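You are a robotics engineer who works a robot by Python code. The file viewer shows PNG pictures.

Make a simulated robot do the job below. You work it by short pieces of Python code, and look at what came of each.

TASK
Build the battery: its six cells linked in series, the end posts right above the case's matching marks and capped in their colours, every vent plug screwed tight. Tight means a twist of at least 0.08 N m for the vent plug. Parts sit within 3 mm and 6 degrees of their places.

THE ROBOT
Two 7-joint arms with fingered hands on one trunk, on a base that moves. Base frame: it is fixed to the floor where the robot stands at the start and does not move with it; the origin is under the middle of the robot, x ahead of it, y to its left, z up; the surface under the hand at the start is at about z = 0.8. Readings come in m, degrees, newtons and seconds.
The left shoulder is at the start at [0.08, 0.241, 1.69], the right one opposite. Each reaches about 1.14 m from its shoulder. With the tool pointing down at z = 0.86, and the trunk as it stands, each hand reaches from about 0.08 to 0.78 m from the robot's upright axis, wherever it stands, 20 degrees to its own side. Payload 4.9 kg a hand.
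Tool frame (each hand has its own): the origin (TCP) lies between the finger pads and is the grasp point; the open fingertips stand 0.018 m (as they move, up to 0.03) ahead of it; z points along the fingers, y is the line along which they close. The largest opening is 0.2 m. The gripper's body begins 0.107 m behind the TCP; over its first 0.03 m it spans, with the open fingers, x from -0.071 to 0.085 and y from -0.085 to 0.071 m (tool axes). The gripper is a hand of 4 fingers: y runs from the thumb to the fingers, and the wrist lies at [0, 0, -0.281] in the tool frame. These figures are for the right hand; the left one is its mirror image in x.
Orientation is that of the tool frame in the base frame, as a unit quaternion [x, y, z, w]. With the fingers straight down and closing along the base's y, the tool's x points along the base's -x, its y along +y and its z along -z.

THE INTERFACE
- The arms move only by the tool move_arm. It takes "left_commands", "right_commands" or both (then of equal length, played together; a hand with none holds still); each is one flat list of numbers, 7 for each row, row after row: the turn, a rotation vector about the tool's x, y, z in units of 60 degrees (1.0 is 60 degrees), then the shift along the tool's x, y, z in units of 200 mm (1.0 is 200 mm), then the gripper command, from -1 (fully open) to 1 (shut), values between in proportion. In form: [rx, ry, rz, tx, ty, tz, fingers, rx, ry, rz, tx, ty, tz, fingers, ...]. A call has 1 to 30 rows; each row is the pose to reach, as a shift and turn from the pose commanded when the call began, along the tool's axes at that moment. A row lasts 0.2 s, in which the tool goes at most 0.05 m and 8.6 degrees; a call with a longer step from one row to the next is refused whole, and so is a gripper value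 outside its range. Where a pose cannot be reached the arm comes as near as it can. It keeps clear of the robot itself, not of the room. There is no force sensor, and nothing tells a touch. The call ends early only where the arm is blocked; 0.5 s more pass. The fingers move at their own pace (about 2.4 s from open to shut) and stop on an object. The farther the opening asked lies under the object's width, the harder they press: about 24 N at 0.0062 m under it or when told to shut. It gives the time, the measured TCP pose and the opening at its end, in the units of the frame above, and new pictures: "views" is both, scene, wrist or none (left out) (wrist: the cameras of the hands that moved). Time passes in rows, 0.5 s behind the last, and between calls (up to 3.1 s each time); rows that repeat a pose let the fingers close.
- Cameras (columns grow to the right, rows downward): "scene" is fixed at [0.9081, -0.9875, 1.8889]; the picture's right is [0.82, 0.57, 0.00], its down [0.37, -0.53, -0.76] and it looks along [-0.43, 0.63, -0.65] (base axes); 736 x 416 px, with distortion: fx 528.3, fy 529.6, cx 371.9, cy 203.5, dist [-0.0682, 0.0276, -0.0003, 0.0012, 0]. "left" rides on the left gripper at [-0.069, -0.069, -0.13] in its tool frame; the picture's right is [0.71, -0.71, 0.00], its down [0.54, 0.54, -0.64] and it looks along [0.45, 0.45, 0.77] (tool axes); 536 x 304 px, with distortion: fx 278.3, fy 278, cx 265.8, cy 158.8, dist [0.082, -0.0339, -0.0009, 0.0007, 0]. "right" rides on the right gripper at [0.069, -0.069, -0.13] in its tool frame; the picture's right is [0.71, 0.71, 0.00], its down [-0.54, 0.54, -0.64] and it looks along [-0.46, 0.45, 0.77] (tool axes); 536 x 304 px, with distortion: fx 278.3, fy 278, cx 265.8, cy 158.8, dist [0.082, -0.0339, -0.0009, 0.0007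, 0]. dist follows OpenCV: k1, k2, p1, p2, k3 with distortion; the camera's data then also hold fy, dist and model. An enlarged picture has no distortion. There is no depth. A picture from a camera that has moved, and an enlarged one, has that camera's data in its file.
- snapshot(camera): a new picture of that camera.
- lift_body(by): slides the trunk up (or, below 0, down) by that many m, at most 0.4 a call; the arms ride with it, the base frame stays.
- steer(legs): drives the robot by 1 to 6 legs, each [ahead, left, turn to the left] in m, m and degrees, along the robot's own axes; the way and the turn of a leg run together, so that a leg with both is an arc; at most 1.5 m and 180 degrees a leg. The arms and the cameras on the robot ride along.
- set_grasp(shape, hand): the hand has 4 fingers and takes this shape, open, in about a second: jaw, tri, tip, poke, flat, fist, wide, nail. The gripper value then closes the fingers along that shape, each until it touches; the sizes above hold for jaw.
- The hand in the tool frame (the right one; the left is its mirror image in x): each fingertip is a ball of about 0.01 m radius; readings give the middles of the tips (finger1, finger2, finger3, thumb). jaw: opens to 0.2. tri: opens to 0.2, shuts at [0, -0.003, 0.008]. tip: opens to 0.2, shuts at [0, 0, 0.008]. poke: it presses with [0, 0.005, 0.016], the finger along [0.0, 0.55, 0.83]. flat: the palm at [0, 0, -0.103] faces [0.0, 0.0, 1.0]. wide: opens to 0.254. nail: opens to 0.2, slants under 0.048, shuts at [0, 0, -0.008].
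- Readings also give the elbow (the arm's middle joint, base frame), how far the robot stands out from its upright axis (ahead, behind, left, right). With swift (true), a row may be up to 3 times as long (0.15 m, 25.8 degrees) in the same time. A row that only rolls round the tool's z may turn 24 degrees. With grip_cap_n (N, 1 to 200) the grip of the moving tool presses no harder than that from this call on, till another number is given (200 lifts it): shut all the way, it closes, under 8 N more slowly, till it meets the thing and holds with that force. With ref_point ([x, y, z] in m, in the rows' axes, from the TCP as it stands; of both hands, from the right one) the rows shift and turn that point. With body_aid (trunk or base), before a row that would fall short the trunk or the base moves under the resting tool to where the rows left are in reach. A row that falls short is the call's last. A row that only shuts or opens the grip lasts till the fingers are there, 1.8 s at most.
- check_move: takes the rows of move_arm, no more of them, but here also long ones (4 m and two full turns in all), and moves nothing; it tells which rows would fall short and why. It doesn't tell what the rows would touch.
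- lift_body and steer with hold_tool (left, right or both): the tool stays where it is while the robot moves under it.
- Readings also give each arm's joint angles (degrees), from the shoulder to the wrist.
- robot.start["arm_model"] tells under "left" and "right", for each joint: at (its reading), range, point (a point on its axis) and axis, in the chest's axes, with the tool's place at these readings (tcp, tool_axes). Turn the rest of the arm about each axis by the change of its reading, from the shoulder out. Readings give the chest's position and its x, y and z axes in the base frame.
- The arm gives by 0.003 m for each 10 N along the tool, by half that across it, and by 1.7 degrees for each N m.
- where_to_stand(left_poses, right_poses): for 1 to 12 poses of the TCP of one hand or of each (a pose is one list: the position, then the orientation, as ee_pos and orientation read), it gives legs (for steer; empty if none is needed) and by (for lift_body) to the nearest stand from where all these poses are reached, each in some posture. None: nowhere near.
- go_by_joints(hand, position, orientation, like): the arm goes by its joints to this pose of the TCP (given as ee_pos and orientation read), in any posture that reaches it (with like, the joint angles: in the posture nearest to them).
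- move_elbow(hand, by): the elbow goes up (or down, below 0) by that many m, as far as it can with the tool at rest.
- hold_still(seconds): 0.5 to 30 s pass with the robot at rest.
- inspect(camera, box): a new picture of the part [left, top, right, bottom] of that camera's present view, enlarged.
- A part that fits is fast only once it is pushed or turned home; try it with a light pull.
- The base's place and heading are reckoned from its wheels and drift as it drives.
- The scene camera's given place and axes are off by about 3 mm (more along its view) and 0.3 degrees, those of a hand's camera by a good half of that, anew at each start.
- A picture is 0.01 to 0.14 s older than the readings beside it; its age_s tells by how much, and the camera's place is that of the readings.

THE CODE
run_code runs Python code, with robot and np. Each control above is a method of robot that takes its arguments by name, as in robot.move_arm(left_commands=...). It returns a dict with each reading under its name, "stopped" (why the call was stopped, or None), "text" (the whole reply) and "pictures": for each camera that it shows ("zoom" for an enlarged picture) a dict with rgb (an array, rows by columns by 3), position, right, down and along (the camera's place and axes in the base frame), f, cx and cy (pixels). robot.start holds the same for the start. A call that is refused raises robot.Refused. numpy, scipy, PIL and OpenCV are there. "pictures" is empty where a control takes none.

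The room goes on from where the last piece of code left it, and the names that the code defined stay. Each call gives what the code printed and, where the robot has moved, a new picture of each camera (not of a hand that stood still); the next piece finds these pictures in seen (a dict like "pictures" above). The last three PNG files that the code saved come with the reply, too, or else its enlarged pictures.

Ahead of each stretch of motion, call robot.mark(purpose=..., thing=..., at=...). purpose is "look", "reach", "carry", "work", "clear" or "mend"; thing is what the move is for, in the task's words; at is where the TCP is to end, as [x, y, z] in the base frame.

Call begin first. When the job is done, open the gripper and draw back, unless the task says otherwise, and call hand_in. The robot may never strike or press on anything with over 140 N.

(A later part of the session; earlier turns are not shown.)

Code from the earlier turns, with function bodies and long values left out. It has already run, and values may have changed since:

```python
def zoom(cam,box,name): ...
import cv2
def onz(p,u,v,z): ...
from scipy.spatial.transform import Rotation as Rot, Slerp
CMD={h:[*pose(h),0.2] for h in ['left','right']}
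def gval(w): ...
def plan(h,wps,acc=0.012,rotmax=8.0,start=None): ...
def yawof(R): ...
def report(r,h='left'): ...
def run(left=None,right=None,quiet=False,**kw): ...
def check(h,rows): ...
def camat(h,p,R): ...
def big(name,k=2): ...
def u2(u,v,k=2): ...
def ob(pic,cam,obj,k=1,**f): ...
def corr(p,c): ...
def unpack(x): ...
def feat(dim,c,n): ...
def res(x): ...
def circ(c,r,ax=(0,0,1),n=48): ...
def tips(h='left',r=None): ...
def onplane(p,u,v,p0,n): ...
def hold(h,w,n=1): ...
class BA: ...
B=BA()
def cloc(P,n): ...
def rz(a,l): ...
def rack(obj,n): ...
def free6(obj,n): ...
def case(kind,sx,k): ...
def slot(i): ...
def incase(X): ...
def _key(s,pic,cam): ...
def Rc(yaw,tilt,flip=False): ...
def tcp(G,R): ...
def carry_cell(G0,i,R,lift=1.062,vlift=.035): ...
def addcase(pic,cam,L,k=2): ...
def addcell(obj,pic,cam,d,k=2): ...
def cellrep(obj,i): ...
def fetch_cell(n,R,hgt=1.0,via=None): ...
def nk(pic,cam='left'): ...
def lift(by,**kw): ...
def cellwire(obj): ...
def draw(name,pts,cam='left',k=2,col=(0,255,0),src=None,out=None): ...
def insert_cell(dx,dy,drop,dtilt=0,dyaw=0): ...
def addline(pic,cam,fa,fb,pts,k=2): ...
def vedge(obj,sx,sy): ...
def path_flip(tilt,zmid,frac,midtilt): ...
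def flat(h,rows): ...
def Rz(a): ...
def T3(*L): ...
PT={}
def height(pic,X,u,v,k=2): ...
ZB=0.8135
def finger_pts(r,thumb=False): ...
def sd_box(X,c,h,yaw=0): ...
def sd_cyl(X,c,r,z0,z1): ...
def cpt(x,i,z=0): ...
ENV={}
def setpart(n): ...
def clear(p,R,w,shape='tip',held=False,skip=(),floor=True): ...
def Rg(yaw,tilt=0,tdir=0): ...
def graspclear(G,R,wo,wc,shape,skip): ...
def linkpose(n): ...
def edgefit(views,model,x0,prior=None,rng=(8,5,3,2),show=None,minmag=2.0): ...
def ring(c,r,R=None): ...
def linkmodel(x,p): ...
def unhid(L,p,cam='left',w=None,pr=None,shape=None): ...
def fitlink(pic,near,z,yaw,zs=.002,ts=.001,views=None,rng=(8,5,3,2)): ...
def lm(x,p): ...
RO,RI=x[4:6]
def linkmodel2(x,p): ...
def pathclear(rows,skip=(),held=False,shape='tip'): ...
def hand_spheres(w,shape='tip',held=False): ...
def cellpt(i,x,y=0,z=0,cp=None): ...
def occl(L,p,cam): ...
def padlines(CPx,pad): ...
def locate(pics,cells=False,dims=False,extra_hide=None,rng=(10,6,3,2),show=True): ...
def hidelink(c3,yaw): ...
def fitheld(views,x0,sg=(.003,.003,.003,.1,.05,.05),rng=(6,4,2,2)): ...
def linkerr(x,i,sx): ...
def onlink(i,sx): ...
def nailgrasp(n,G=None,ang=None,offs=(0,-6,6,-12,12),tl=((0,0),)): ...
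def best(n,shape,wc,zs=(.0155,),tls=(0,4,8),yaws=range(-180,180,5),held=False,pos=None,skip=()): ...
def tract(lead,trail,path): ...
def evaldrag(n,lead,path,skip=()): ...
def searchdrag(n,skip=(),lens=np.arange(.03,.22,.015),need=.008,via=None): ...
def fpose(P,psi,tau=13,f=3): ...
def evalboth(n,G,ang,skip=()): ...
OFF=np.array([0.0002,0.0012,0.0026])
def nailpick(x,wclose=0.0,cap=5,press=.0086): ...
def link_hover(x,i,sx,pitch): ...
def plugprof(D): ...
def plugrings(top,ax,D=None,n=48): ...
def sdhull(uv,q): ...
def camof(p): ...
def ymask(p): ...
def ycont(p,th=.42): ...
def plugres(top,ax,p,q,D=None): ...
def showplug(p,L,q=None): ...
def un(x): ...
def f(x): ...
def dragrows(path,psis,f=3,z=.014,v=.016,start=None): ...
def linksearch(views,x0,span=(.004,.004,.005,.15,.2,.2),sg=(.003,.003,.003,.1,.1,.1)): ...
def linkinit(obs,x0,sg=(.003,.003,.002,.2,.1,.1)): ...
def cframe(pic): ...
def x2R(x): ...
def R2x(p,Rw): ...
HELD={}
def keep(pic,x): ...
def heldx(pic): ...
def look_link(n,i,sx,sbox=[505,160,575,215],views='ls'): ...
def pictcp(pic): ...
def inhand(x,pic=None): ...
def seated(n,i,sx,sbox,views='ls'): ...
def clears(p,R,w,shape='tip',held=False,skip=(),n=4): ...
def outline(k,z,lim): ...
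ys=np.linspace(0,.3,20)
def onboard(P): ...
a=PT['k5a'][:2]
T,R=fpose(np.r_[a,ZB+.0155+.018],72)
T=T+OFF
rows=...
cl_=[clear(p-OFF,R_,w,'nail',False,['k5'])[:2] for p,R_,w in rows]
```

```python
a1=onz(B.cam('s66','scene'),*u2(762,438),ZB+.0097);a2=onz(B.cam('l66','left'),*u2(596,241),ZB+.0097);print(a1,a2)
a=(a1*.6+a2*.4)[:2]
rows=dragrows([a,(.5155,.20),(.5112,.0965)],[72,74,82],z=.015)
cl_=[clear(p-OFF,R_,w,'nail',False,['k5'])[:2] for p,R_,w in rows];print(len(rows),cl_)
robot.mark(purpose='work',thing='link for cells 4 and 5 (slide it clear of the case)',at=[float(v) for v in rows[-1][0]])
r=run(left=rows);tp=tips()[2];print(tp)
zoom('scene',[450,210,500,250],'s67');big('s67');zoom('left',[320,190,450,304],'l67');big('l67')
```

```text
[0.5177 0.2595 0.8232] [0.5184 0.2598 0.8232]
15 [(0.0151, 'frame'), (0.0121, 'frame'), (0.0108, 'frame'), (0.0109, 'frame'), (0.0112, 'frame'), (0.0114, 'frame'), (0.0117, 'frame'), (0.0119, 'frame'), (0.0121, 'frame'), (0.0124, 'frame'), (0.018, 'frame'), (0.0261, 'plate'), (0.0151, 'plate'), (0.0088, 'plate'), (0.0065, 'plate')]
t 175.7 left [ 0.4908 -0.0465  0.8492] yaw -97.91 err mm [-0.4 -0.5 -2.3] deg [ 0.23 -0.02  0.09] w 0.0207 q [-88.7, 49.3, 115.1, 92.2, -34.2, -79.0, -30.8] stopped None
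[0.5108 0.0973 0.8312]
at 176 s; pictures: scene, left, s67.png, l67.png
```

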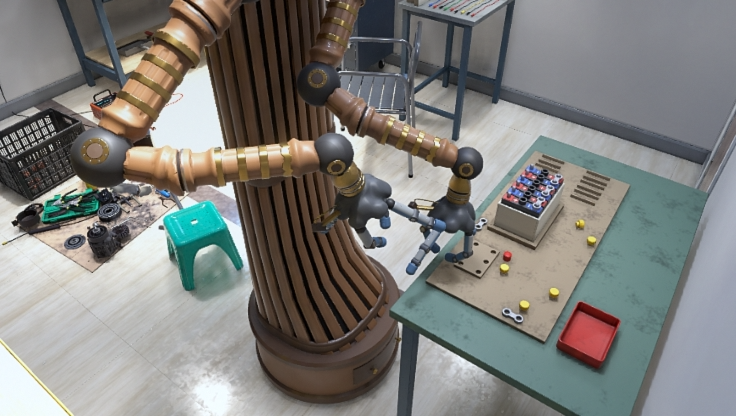

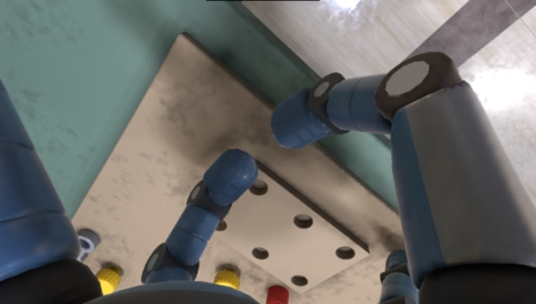

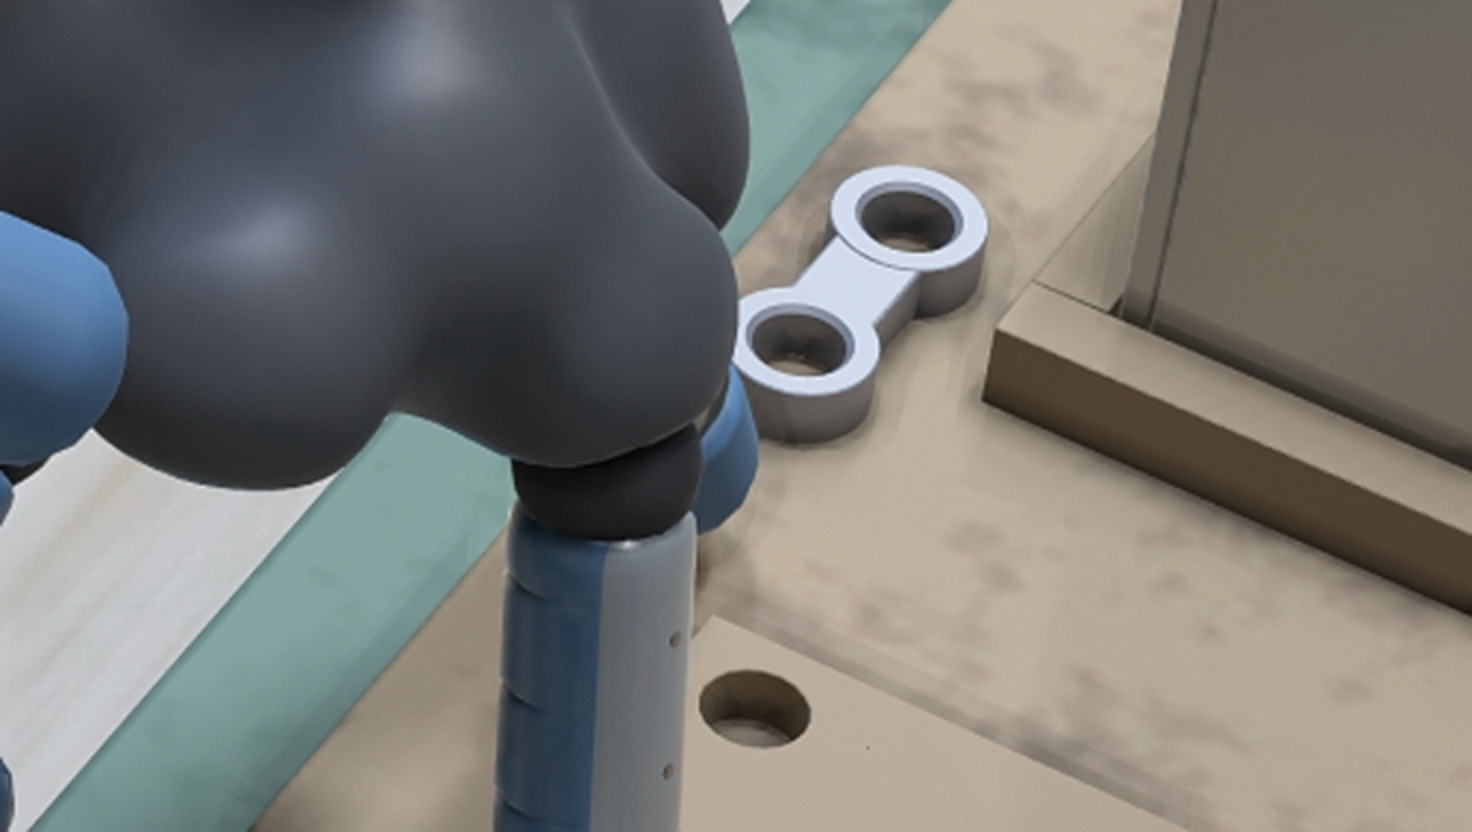

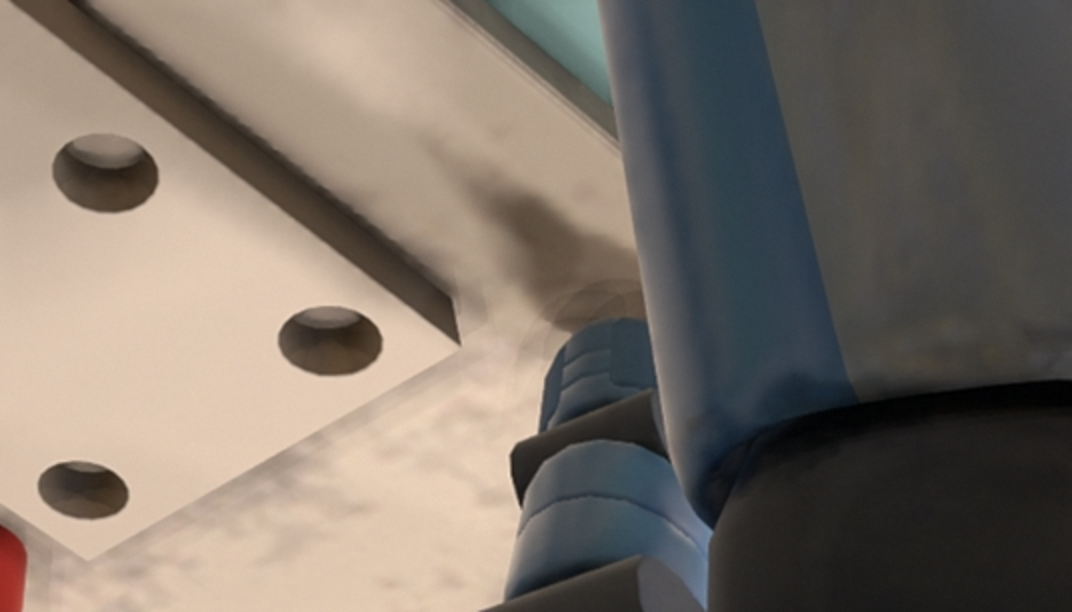

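```python
print(np.array(r['left_fingertips']))
c=B.cam('s67','scene');a=onz(c,*u2(800,341),ZB+.0097);b=onz(c,*u2(908,218),ZB+.0097);print(a,b)
x0=np.r_[(a+b)/2,np.arctan2(*(b-a)[1::-1]),0,0];x=edgefit([('s67','scene')],linkmodel2,x0,(x0,np.array([1,1,1e-4,1,1e-4,1e-4])),rng=(4,2,2),show=False);print(x,np.degrees(x[3]))
PT['k5a'],PT['k5b']=[x[:3]+rz(x[3],[s*.01655,0,0]) for s in (-1,1)];print(PT['k5a'],PT['k5b'])
for G in (x[:2],x[:2]-[0,.02],x[:2]-[0,.03],x[:2]-[0,.04]):
  for t in (0,4,8): print(G,t,clears(np.r_[G,ZB+.0025],Rg(np.degrees(x[3])-180,t,180),.02,'nail',False,['k5']))
```

```text
[[-0.1462 -0.0002 -0.013 ]
 [ 0.0001  0.02   -0.0081]
 [ 0.1456  0.     -0.0145]
 [ 0.0002 -0.0196 -0.008 ]]
[0.5117 0.1425 0.8232] [0.5131 0.1754 0.8232]
edgefit n 149 med 0.02
[ 0.5124  0.1591  0.8232  1.5267 -0.      0.    ] 87.47444742322611
[0.5117 0.1426 0.8232] [0.5131 0.1757 0.8232]
[0.5124 0.1591] 0 [(-13.0, 'heads', 'palm'), (-10.5, 'frame', 'f2s2'), (-9.9, 'post1-1', 'palm'), (-1.4, 'case', 'f2s2')]
[0.5124 0.1591] 4 [(-8.7, 'frame', 'f2s2'), (-8.5, 'heads', 'palm'), (-2.7, 'post1-1', 'palm'), (-1.4, 'case', 'f2s2')]
[0.5124 0.1591] 8 [(-7.0, 'frame', 'f2s2'), (-1.3, 'case', 'f2s2'), (-1.0, 'heads', 'palm'), (5.5, 'post1-1', 'palm')]
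[0.5124 0.1391] 0 [(-10.1, 'heads', 'palm'), (0.2, 'post1-1', 'palm'), (5.9, 'frame', 'f2s2'), (6.3, 'case', 'palm')]
[0.5124 0.1391] 4 [(-2.2, 'heads', 'palm'), (6.4, 'frame', 'f2s2'), (7.8, 'post1-1', 'palm'), (8.2, 'plate', 'f1s2')]
[0.5124 0.1391] 8 [(5.8, 'heads', 'palm'), (6.8, 'frame', 'f2s2'), (8.7, 'plate', 'f1s2'), (15.2, 'case', 'palm')]
[0.5124 0.1291] 0 [(-5.1, 'heads', 'palm'), (6.9, 'post1-1', 'palm'), (7.2, 'case', 'palm'), (7.4, 'plate', 'f1s2')]
[0.5124 0.1291] 4 [(1.2, 'heads', 'palm'), (8.0, 'plate', 'f1s2'), (9.7, 'frame', 'f3s2'), (11.0, 'case', 'palm')]
[0.5124 0.1291] 8 [(8.5, 'plate', 'f1s2'), (8.7, 'heads', 'palm'), (10.9, 'frame', 'f3s2'), (16.1, 'case', 'palm')]
[0.5124 0.1191] 0 [(3.1, 'heads', 'palm'), (7.2, 'plate', 'f1s2'), (8.3, 'frame', 'f3s2'), (11.2, 'case', 'palm')]
[0.5124 0.1191] 4 [(7.7, 'heads', 'palm'), (7.8, 'plate', 'f1s2'), (9.5, 'frame', 'f3s2'), (14.5, 'case', 'palm')]
[0.5124 0.1191] 8 [(8.3, 'plate', 'f1s2'), (10.7, 'frame', 'f3s2'), (13.9, 'heads', 'palm'), (19.2, 'case', 'palm')]
at 176 s; pictures: none, as the robot has not moved
```

```python
a=PT['k5a'][:2];T,R=fpose(np.r_[a-[0,.001],ZB+.0155+.013],82);T=T+OFF
r1=plan('left',[dict(p=T,R=R,v=.02)])
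rows=r1+dragrows([a-[0,.001],(.5095,.096)],[82,85],z=.012,v=.012,start=r1[-1])
cl_=[clear(p-OFF,R_,w,'nail',False,['k5'])[:2] for p,R_,w in rows];print(len(rows),cl_)
robot.mark(purpose='mend',thing='link for cells 4 and 5 (finish the slide)',at=[float(v) for v in rows[-1][0]])
r=run(left=rows);tp=tips()[2];print(tp)
zoom('scene',[450,210,500,250],'s68');big('s68');zoom('left',[320,190,450,304],'l68');big('l68')
```

```text
12 [(0.0124, 'plate'), (0.0248, 'plate'), (0.027, 'frame'), (0.0238, 'frame'), (0.0216, 'frame'), (0.0203, 'frame'), (0.02, 'frame'), (0.0234, 'plate'), (0.0201, 'plate'), (0.013, 'plate'), (0.0078, 'plate'), (0.0065, 'plate')]
t 178.4 left [ 0.4979 -0.0477  0.8454] yaw -95.03 err mm [ 0.8 -0.3 -3.1] deg [ 0.47 -0.27 -0.03] w 0.0207 q [-87.9, 49.8, 115.4, 91.2, -34.7, -77.2, -28.3] stopped None
[0.511  0.0985 0.8268]
at 178 s; pictures: scene, left, s68.png, l68.png
```

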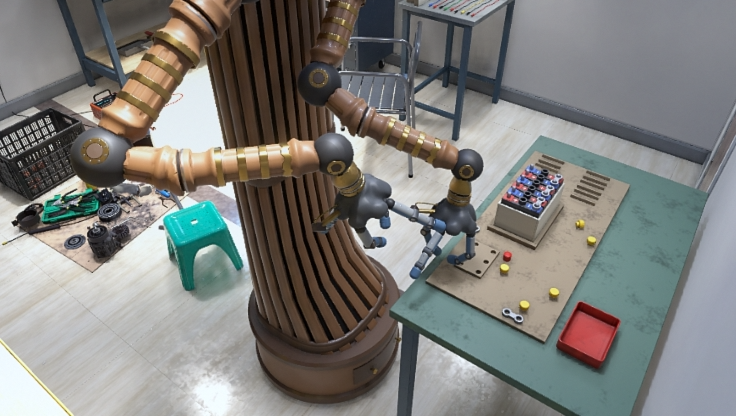

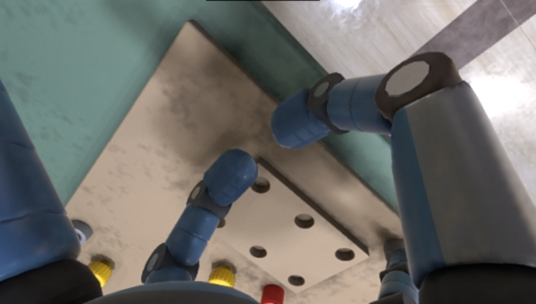

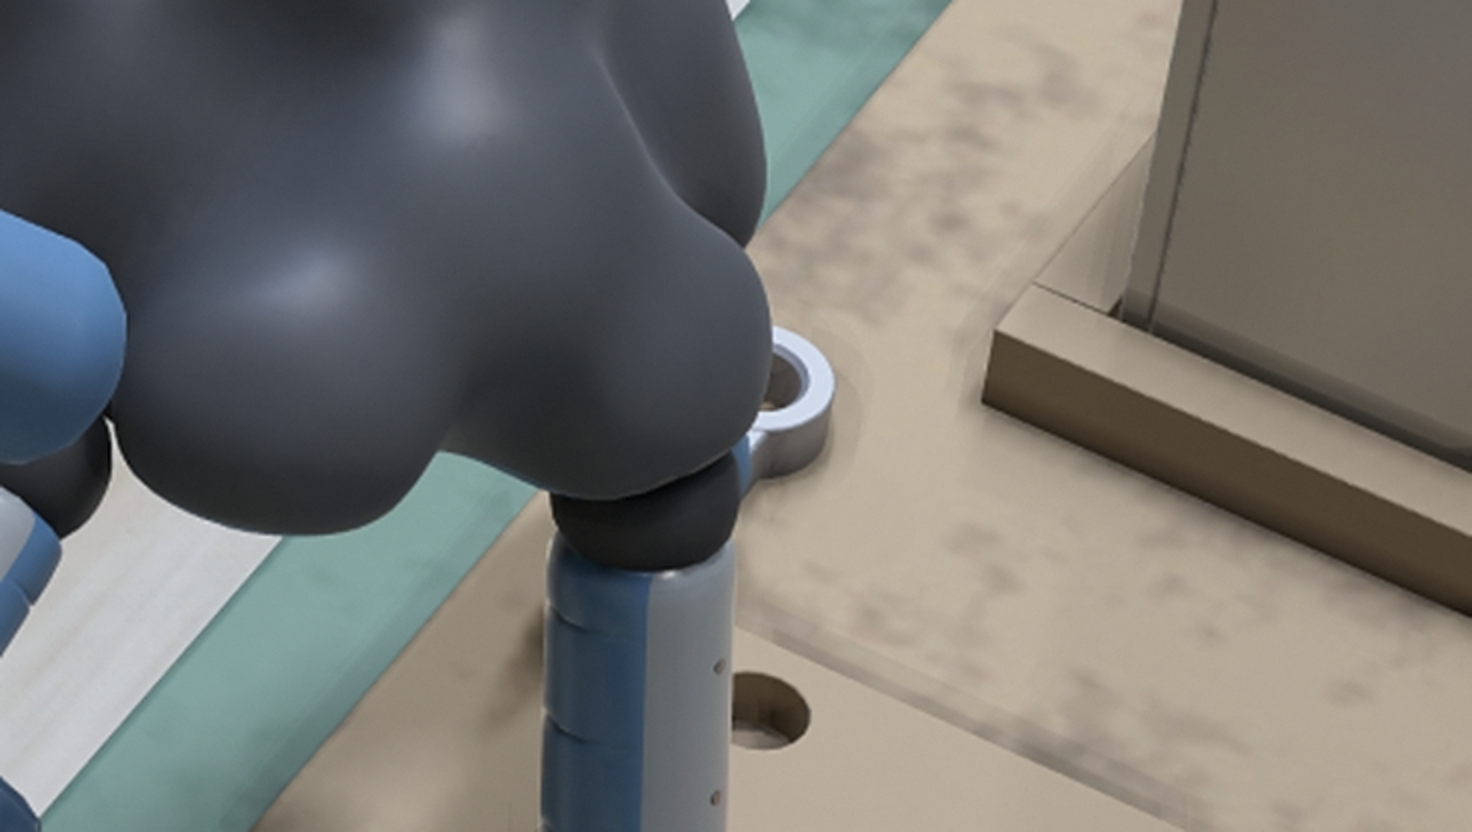

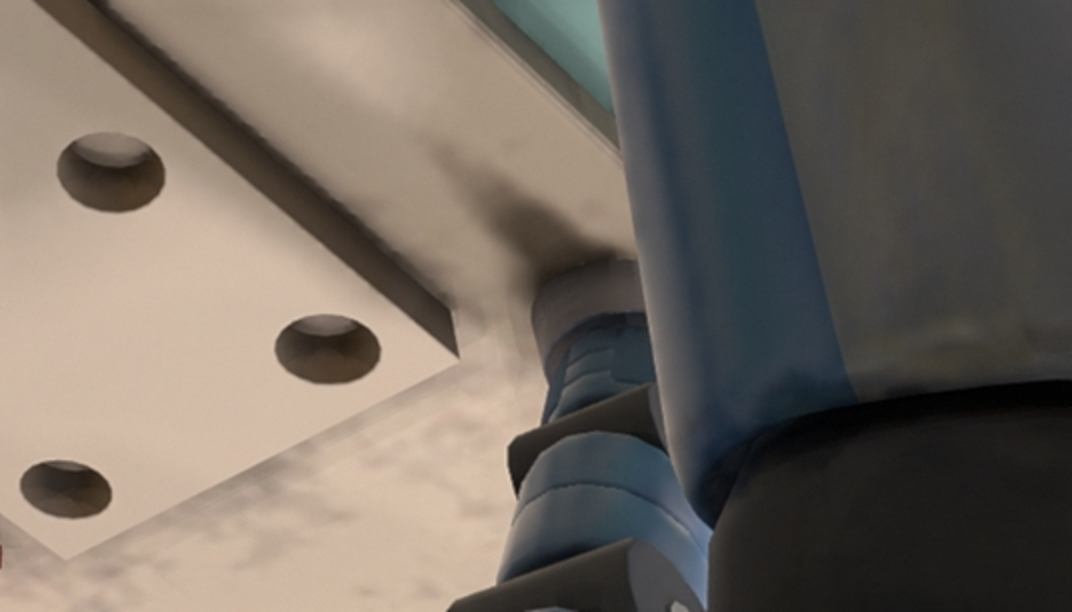

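```python
b=onz(B.cam('s68','scene'),*u2(754,381),ZB+.0097);print(b)
G=np.array([.5103,b[1]-.0165]);H=np.r_[G,ZB+.036]+OFF;R=Rg(-92,2,180);pe=CMD['left'][0]
rows=plan('left',[dict(p=pe+[0,.002,.022],v=.02,b=.01),dict(p=H+[-.004,-.03,.012],R=Rg(-92,2,150),v=.035,b=.02),dict(p=H,R=R,w=.024,v=.02)])
cl_=[clear(p-OFF,R_,w,'nail',False,['k5'])[:2] for p,R_,w in rows];print(len(rows),cl_)
if min(cl_)[0]>.006:
    robot.mark(purpose='reach',thing='link for cells 4 and 5',at=[float(v) for v in H-[0,0,.033]])
    r=run(left=rows)
    zoom('left',[215,60,345,170],'l69');zoom('scene',[450,210,500,250],'s69');big('s69')
    x=linksearch([('l69','left')],np.r_[G,ZB+.0097,np.radians(88),0,0],span=(.005,.005,.002,.15,.001,.001),sg=(.003,.003,.002,.1,.001,.001))
```

```text
[0.51   0.1311 0.8232]
8 [(0.0135, 'plate'), (0.0302, 'plate'), (0.0309, 'frame'), (0.0267, 'case'), (0.0271, 'case'), (0.0267, 'case'), (0.025, 'case'), (0.0241, 'case')]
t 180.3 left [0.511  0.1158 0.8493] yaw -91.95 err mm [ 0.5 -0.  -2.8] deg [ 0.04 -0.03  0.06] w 0.0243 q [-86.3, 43.3, 116.0, 98.1, -37.8, -76.9, -30.9] stopped None
edgefit n 118 med 0.26
link [0.5094 0.1151 0.8246] tool [-0.8 -2.5 24.6] yaw 88.99 tilt [-0.  0.]
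at 180 s; pictures: scene, left, s69.png, l69.png
```

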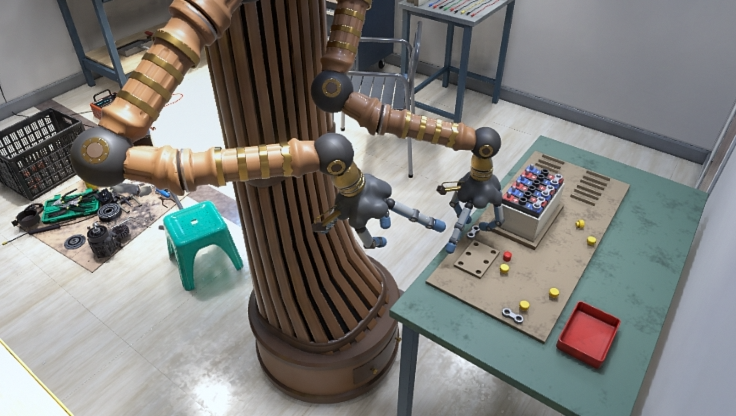

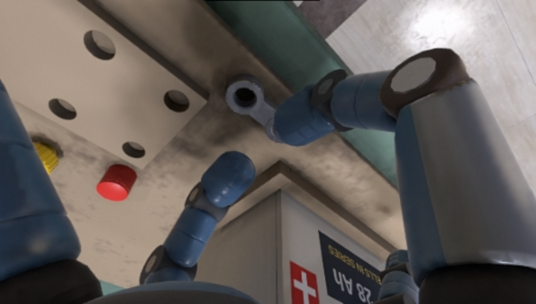

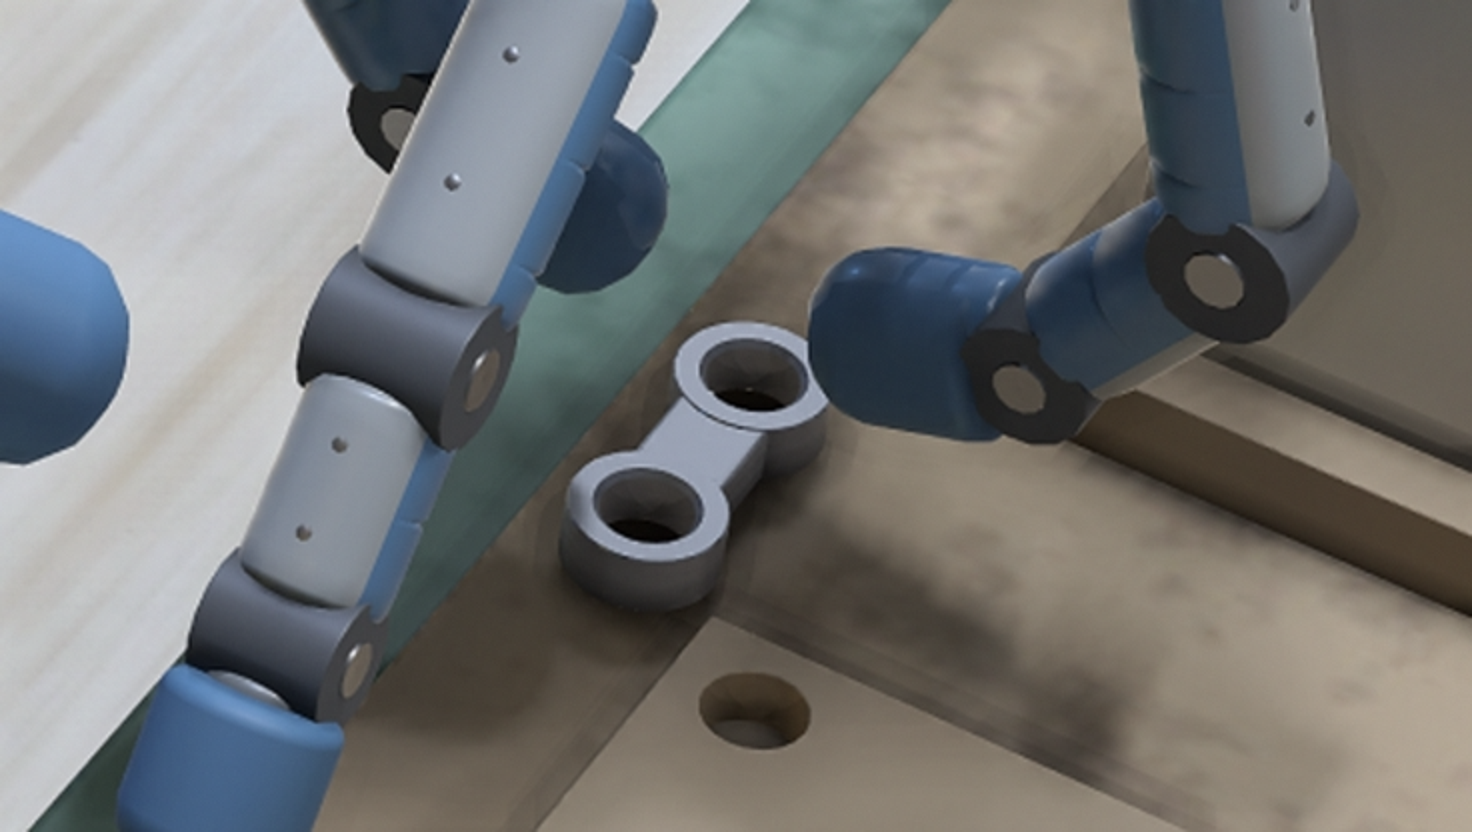

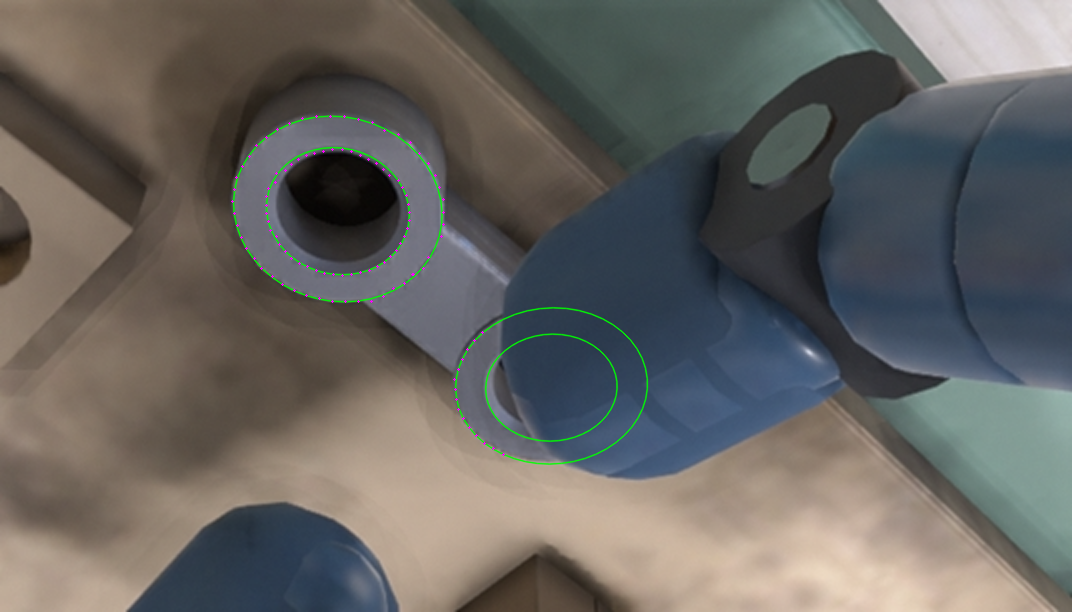

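```python
def nailpick(x,pic,wopen=.021,wclose=.007,press=.0086,tilt=0,tdir=0,nclose=3):
    p,R0=pictcp(pic);c=CMD['left'][0].copy();yl=np.degrees(x[3]);y0=yawof(CMD['left'][1]);y=y0+(yl-y0+90)%180-90
    R=Rg(y,tilt,tdir);T=c+(x[:3]-p)+R.apply([0,0,press]);print('rel',((x[:3]-p)*1000).round(1))
    rows=plan('left',[dict(p=T+[0,0,.018],R=R,v=.012,b=.003,w=wopen),dict(p=T+[0,0,.006],v=.009,b=0),dict(p=T,v=.004)]);rows+=[(T,R,wclose)]*nclose
    rows+=[(T+[0,0,.008*k],R,wclose) for k in (1,2)]
    return rows
rows=nailpick(x,'l69',tilt=2,tdir=180);T=rows[-3][0];print(len(rows),T,clears(T-OFF,rows[-3][1],.02,'nail',False,['k5']))
robot.mark(purpose='reach',thing='link for cells 4 and 5',at=[float(v) for v in T])
r=run(left=rows,grip_cap_n=5)
def heldfit(n):
    zoom('left',[205,80,345,200],'l'+n);p,R=pictcp('l'+n)
    x=linksearch([('l'+n,'left')],R2x(p+R.apply([0,0,-.007]),R*Rot.from_euler('x',180,degrees=True)),span=(.003,.002,.005,.08,.15,.15));keep('l'+n,x);HELD['pic']='l'+n
    t,Rl=inhand(x);print('in hand',(t*1000).round(1),Rl.as_euler('xyz',degrees=True).round(1));return x
x=heldfit('70')
```

```text
rel [ -1.2  -1.4 -23.7]
10 [0.5096 0.1145 0.8198] [(7.1, 'plate', 'f1s2'), (11.3, 'heads', 'palm'), (15.4, 'frame', 'f3s2'), (17.1, 'case', 'palm')]
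t 183.5 left [0.5097 0.114  0.8309] yaw -91.14 err mm [ 0.1 -0.5 -4.9] deg [ 0.23 -0.03 -0.12] w 0.0087 q [-86.2, 42.6, 116.6, 95.7, -37.5, -74.9, -29.2] stopped None
edgefit n 154 med 0.23
link [0.5083 0.1149 0.8346] tool [ 0.9 -1.3 -3.7] yaw 88.04 tilt [-1.5 -0.7]
in hand [ 0.7 -0.1 -4.6] [-178.9   -1.8    0.7]
at 183 s; pictures: scene, left, l70.png
```

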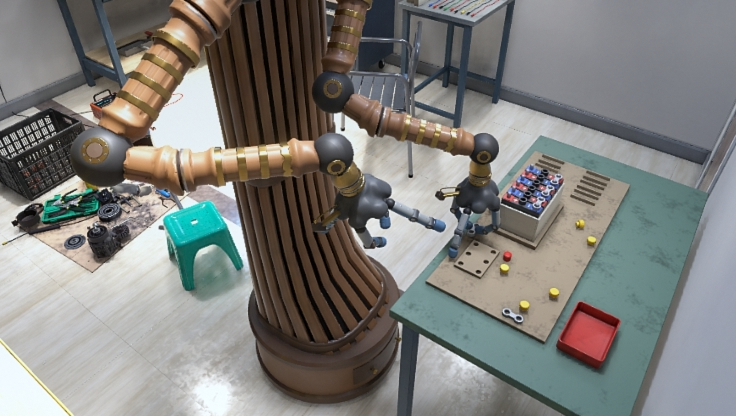

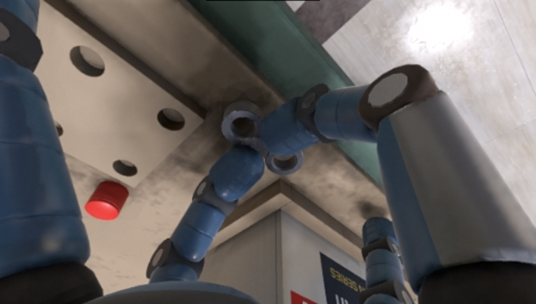

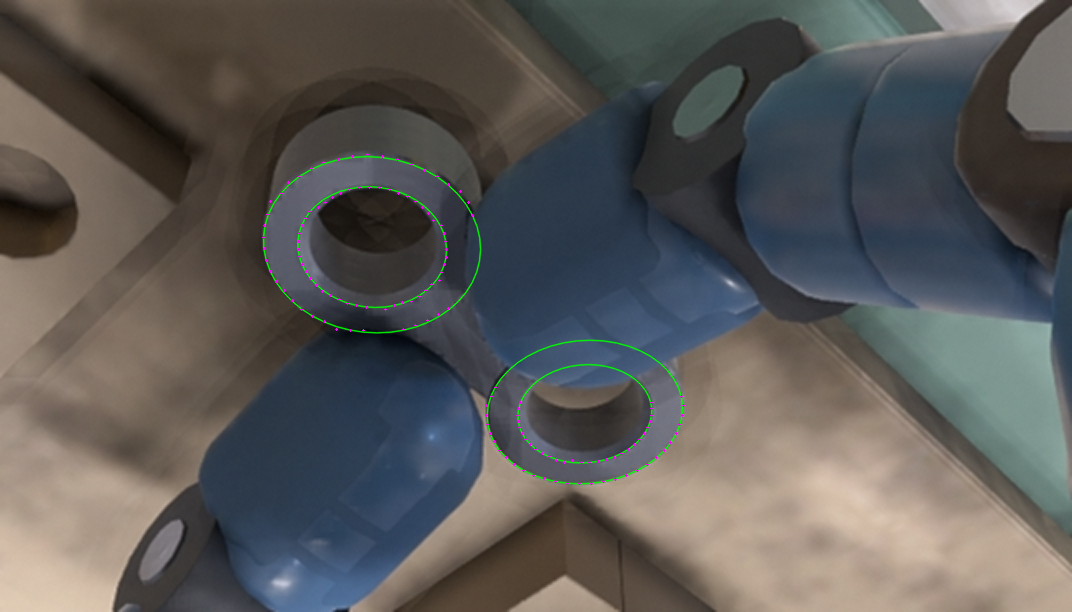

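```python
ENV.pop('k5')
H,R,xh=link_hover(x,4,-1,-11);Hc=H+OFF;c,R0,w=CMD['left'];print(H,clears(H-[0,0,.012],R,.009,'nail',True))
rows=plan('left',[dict(p=[.505,.114,1.0],R=Rg(-91,3,150),v=.035,b=.035),dict(p=Hc+[-.004,-.02,.042],R=R,v=.035,b=.025),dict(p=Hc,v=.012)],acc=.008)
cl_=[clear(p-OFF,R_,.011,'nail',True)[:2] for p,R_,w in rows];print(len(rows),cl_)
if min(cl_)[0]>.008:
    robot.mark(purpose='carry',thing='link for cells 4 and 5',at=[float(v) for v in Hc-[0,0,.012]])
    r=run(left=rows,grip_cap_n=5)
    x,d,dy=look_link('71',4,-1,[485,150,555,205],views='l')
```

```text
[0.5725 0.3034 0.9603] [(5.3, 'post1-1', 'f1s2'), (6.8, 'post5-1', 'f2s2'), (7.0, 'neck5', 'f2s2'), (9.5, 'neck4', 'f2s2')]
16 [(0.0131, 'plate'), (0.0275, 'case'), (0.0283, 'case'), (0.0311, 'case'), (0.0418, 'heads'), (0.0558, 'post2-1'), (0.0486, 'post3-1'), (0.0384, 'post4-1'), (0.029, 'post5-1'), (0.0212, 'post6-1'), (0.0256, 'post6-1'), (0.0308, 'post6-1'), (0.0334, 'post6-1'), (0.0294, 'post4-1'), (0.0213, 'post4-1'), (0.0153, 'post5-1')]
t 187.1 left [0.5739 0.3051 0.9604] yaw -91.41 err mm [ 1.2  0.5 -2.5] deg [-0.12  0.12 -0.3 ] w 0.0087 q [-49.2, 41.8, 97.1, 100.9, -35.0, -102.6, -53.7] stopped None
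locate n 516 med 0.26 cam [-0.2 -1.2 -1.4] [ 0.02 -0.06 -0.  ]
edgefit n 151 med 0.24
link [0.5727 0.3059 0.9641] tool [ 0.1 -1.2 -3.7] yaw 87.92 tilt [-13.    0.2]
 hole foot - post top 4 [ 0.47  1.73 10.5 ]
 hole foot - post top 5 [0.53 0.25 3.04]
 move [-0.5  -0.99 -6.77] dyaw 0.11
at 187 s; pictures: scene, left, s71.png, lb71.png, la71.png
```

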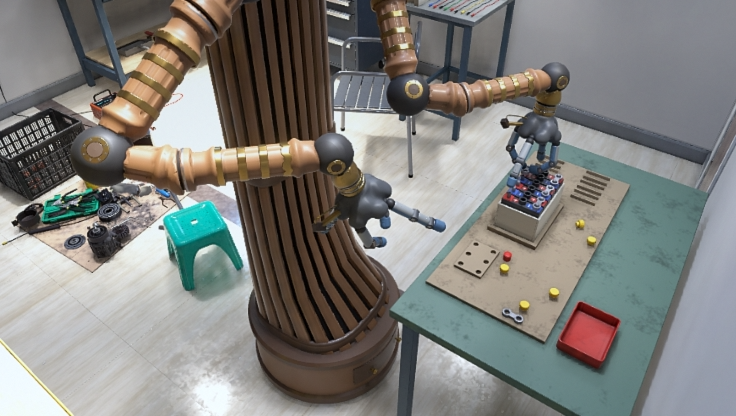

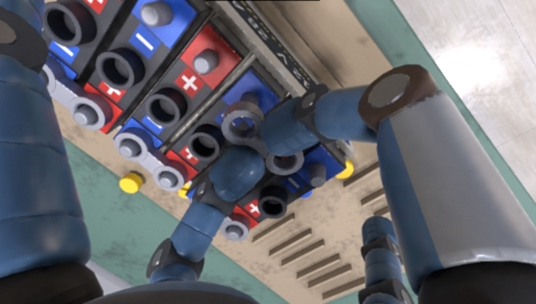

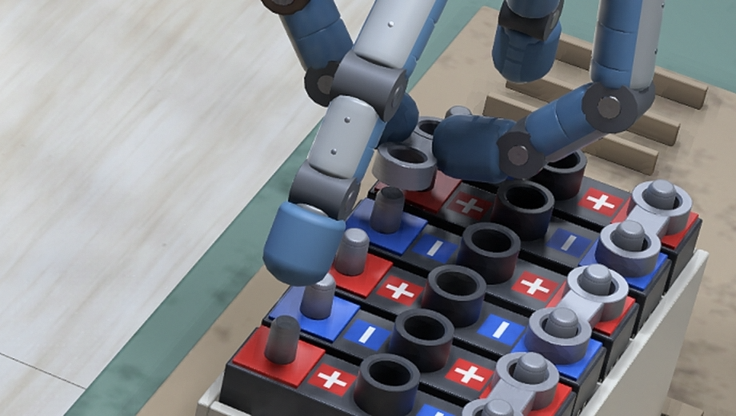

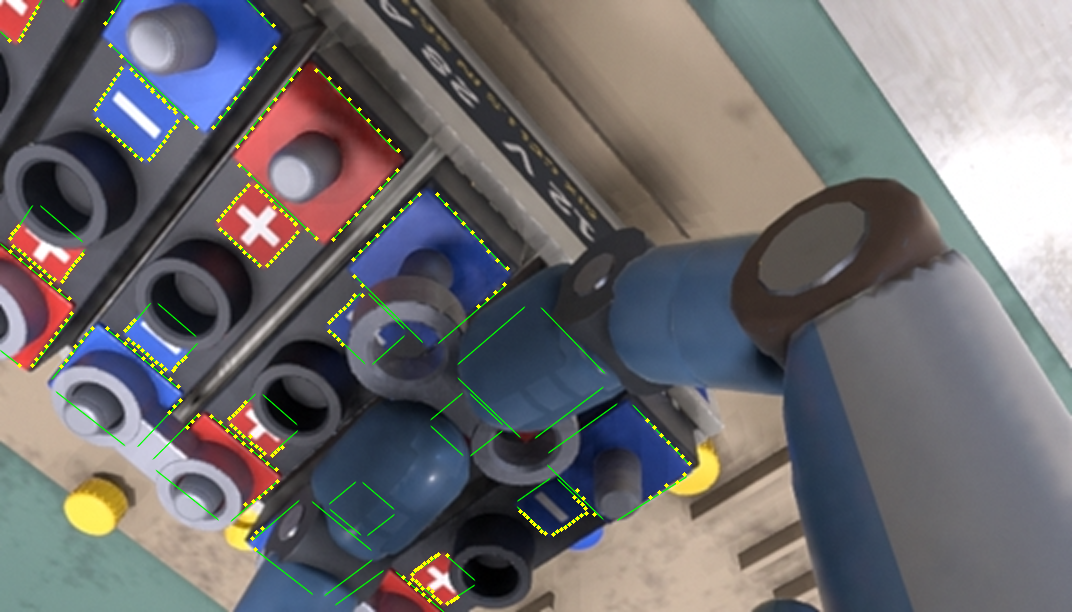

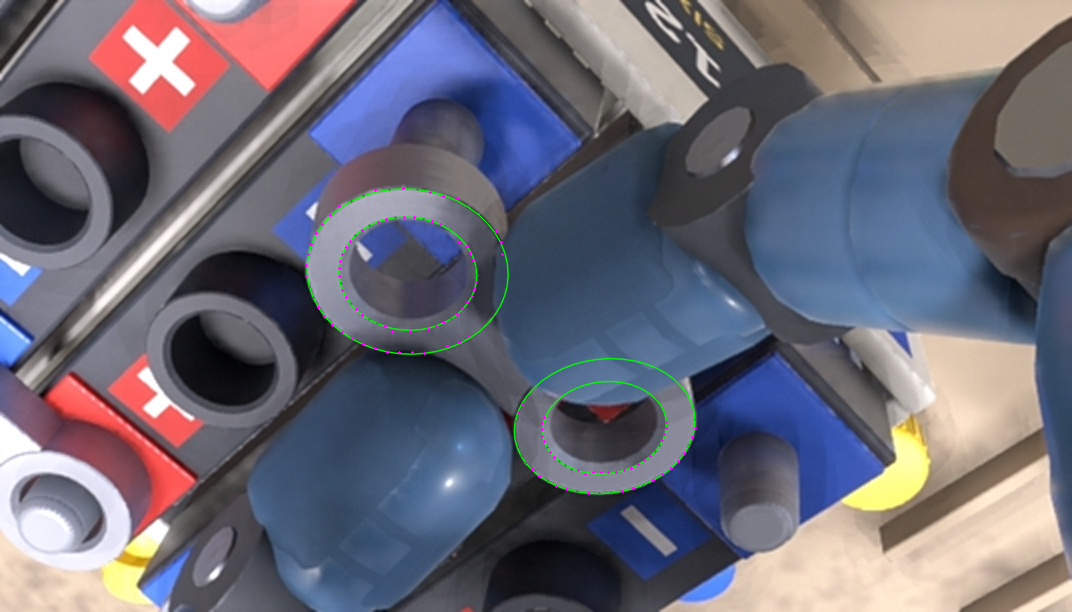

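```python
c,R,w=CMD['left'];dd=np.array([-.0005,-.0011,0])
rows=[(c+dd-[0,0,dz],Rot.from_euler('x',a,degrees=True)*R,w) for dz,a in ((.001,.5),(.004,1),(.0075,1),(.010,1),(.012,1))]
r=run(left=rows,grip_cap_n=5)
x,d,dy=look_link('72',4,-1,[485,150,555,205],views='l')
```

```text
t 188.4 left [0.5737 0.3035 0.9472] yaw -91.22 err mm [ 1.5 -0.  -3.7] deg [-0.06 -0.12 -0.12] w 0.0087 q [-50.6, 41.1, 98.0, 100.3, -34.4, -100.6, -52.8] stopped None
locate n 504 med 0.27 cam [ 0.5 -0.3 -0.8] [-0.04 -0.04 -0.04]
edgefit n 149 med 0.23
link [0.5719 0.3041 0.9517] tool [-0.2 -1.8 -4.5] yaw 88.35 tilt [-11.6  -0.2]
 hole foot - post top 4 [-0.11  0.05 -2.3 ]
 hole foot - post top 5 [-0.27 -1.24 -8.95]
 move [0.19 0.6  5.63] dyaw -0.29
at 188 s; pictures: scene, left, s72.png, lb72.png, la72.png
```

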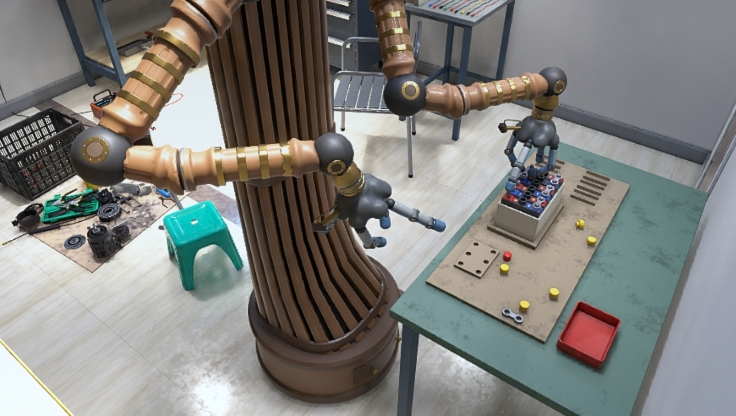

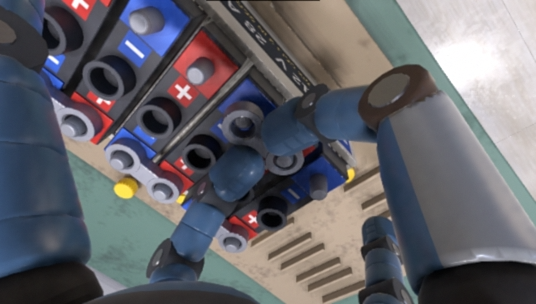

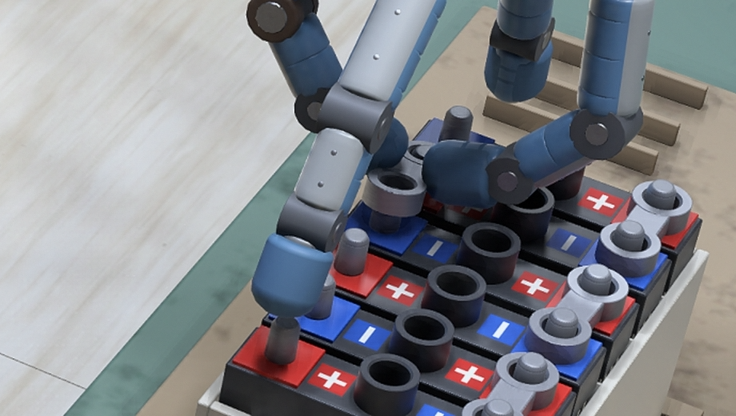

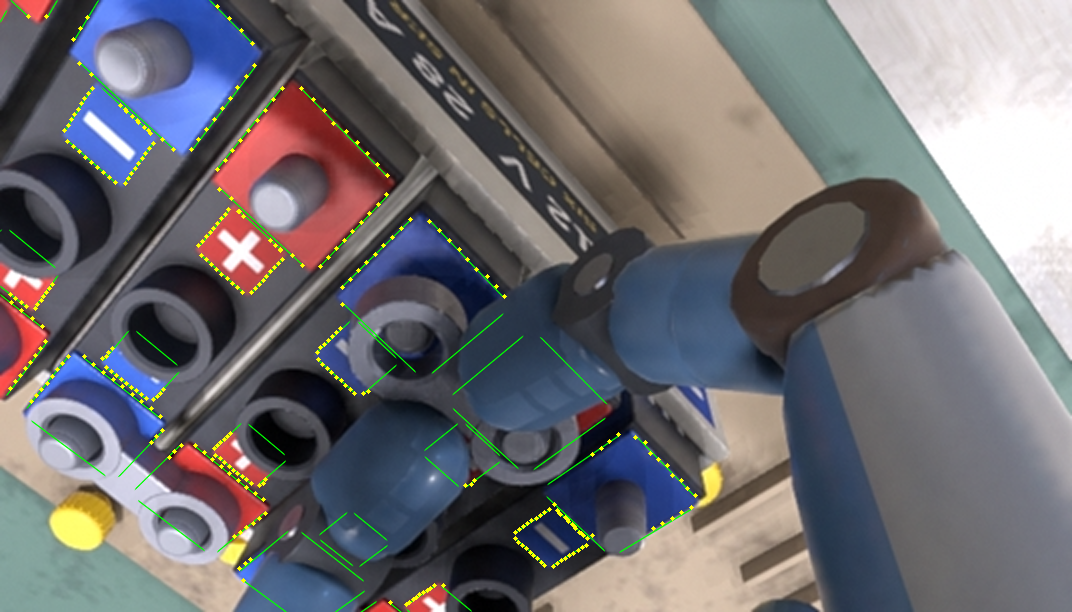

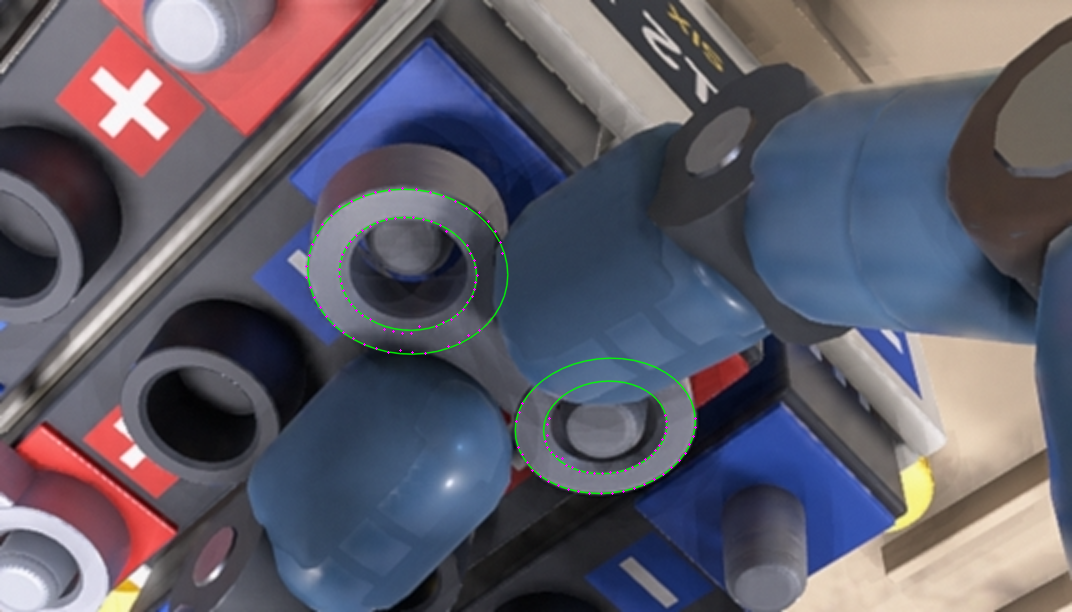

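```python
c,R,w=CMD['left'];T=c+[0,.0002,0]
robot.mark(purpose='clear',thing='link for cells 4 and 5',at=[float(v) for v in T+[0,0,.035]])
rows=[(c,R,.019),(c,R,.019)]+plan('left',[dict(p=T+[0,0,.035],v=.014)],start=(c,R,.019))
r=run(left=rows,grip_cap_n=5)
x=seated('73',4,-1,[485,150,555,205]);onlink(4,-1)
zoom('scene',[490,290,540,330],'s73b');c=B.cam('s73b','scene')
x0=np.r_[(PT['k2a']+PT['k2b'])[:2]/2,ZB+.0097,-.057,0,0];x=edgefit([('s73b','scene')],linkmodel2,x0,(x0,np.array([1,1,1e-4,1,1e-4,1e-4])),rng=(8,4,2,2));print(x)
PT['k2a'],PT['k2b']=[x[:3]+rz(x[3],[s*.01655,0,0]) for s in (-1,1)];print(PT['k2a'],PT['k2b'])
```

```text
t 190.6 left [0.5741 0.305  0.9822] yaw -91.22 err mm [ 1.9  1.3 -3.7] deg [ 0.02 -0.2  -0.11] w 0.0195 q [-50.1, 42.6, 96.1, 103.9, -36.4, -104.2, -54.0] stopped None
locate n 679 med 0.25 cam [ 0.2 -0.8 -0.5] [-0.01 -0.02 -0.02]
edgefit n 294 med 0.25
link [0.5729 0.3028 0.943 ] tool [ 4.6 -1.2 39. ] yaw 87.25 tilt [ 0.2 -0.1]
 hole foot - post top 4 [  0.47   0.22 -14.56]
 hole foot - post top 5 [  0.93  -0.42 -14.41]
 move [-0.7   0.1  14.48] dyaw 0.8
edgefit n 202 med 0.24
[ 0.7289 -0.1067  0.8232 -0.0836  0.     -0.    ]
[ 0.7124 -0.1053  0.8232] [ 0.7454 -0.1081  0.8232]
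at 191 s; pictures: scene, left, la73.png, s73.png, s73b.png
```

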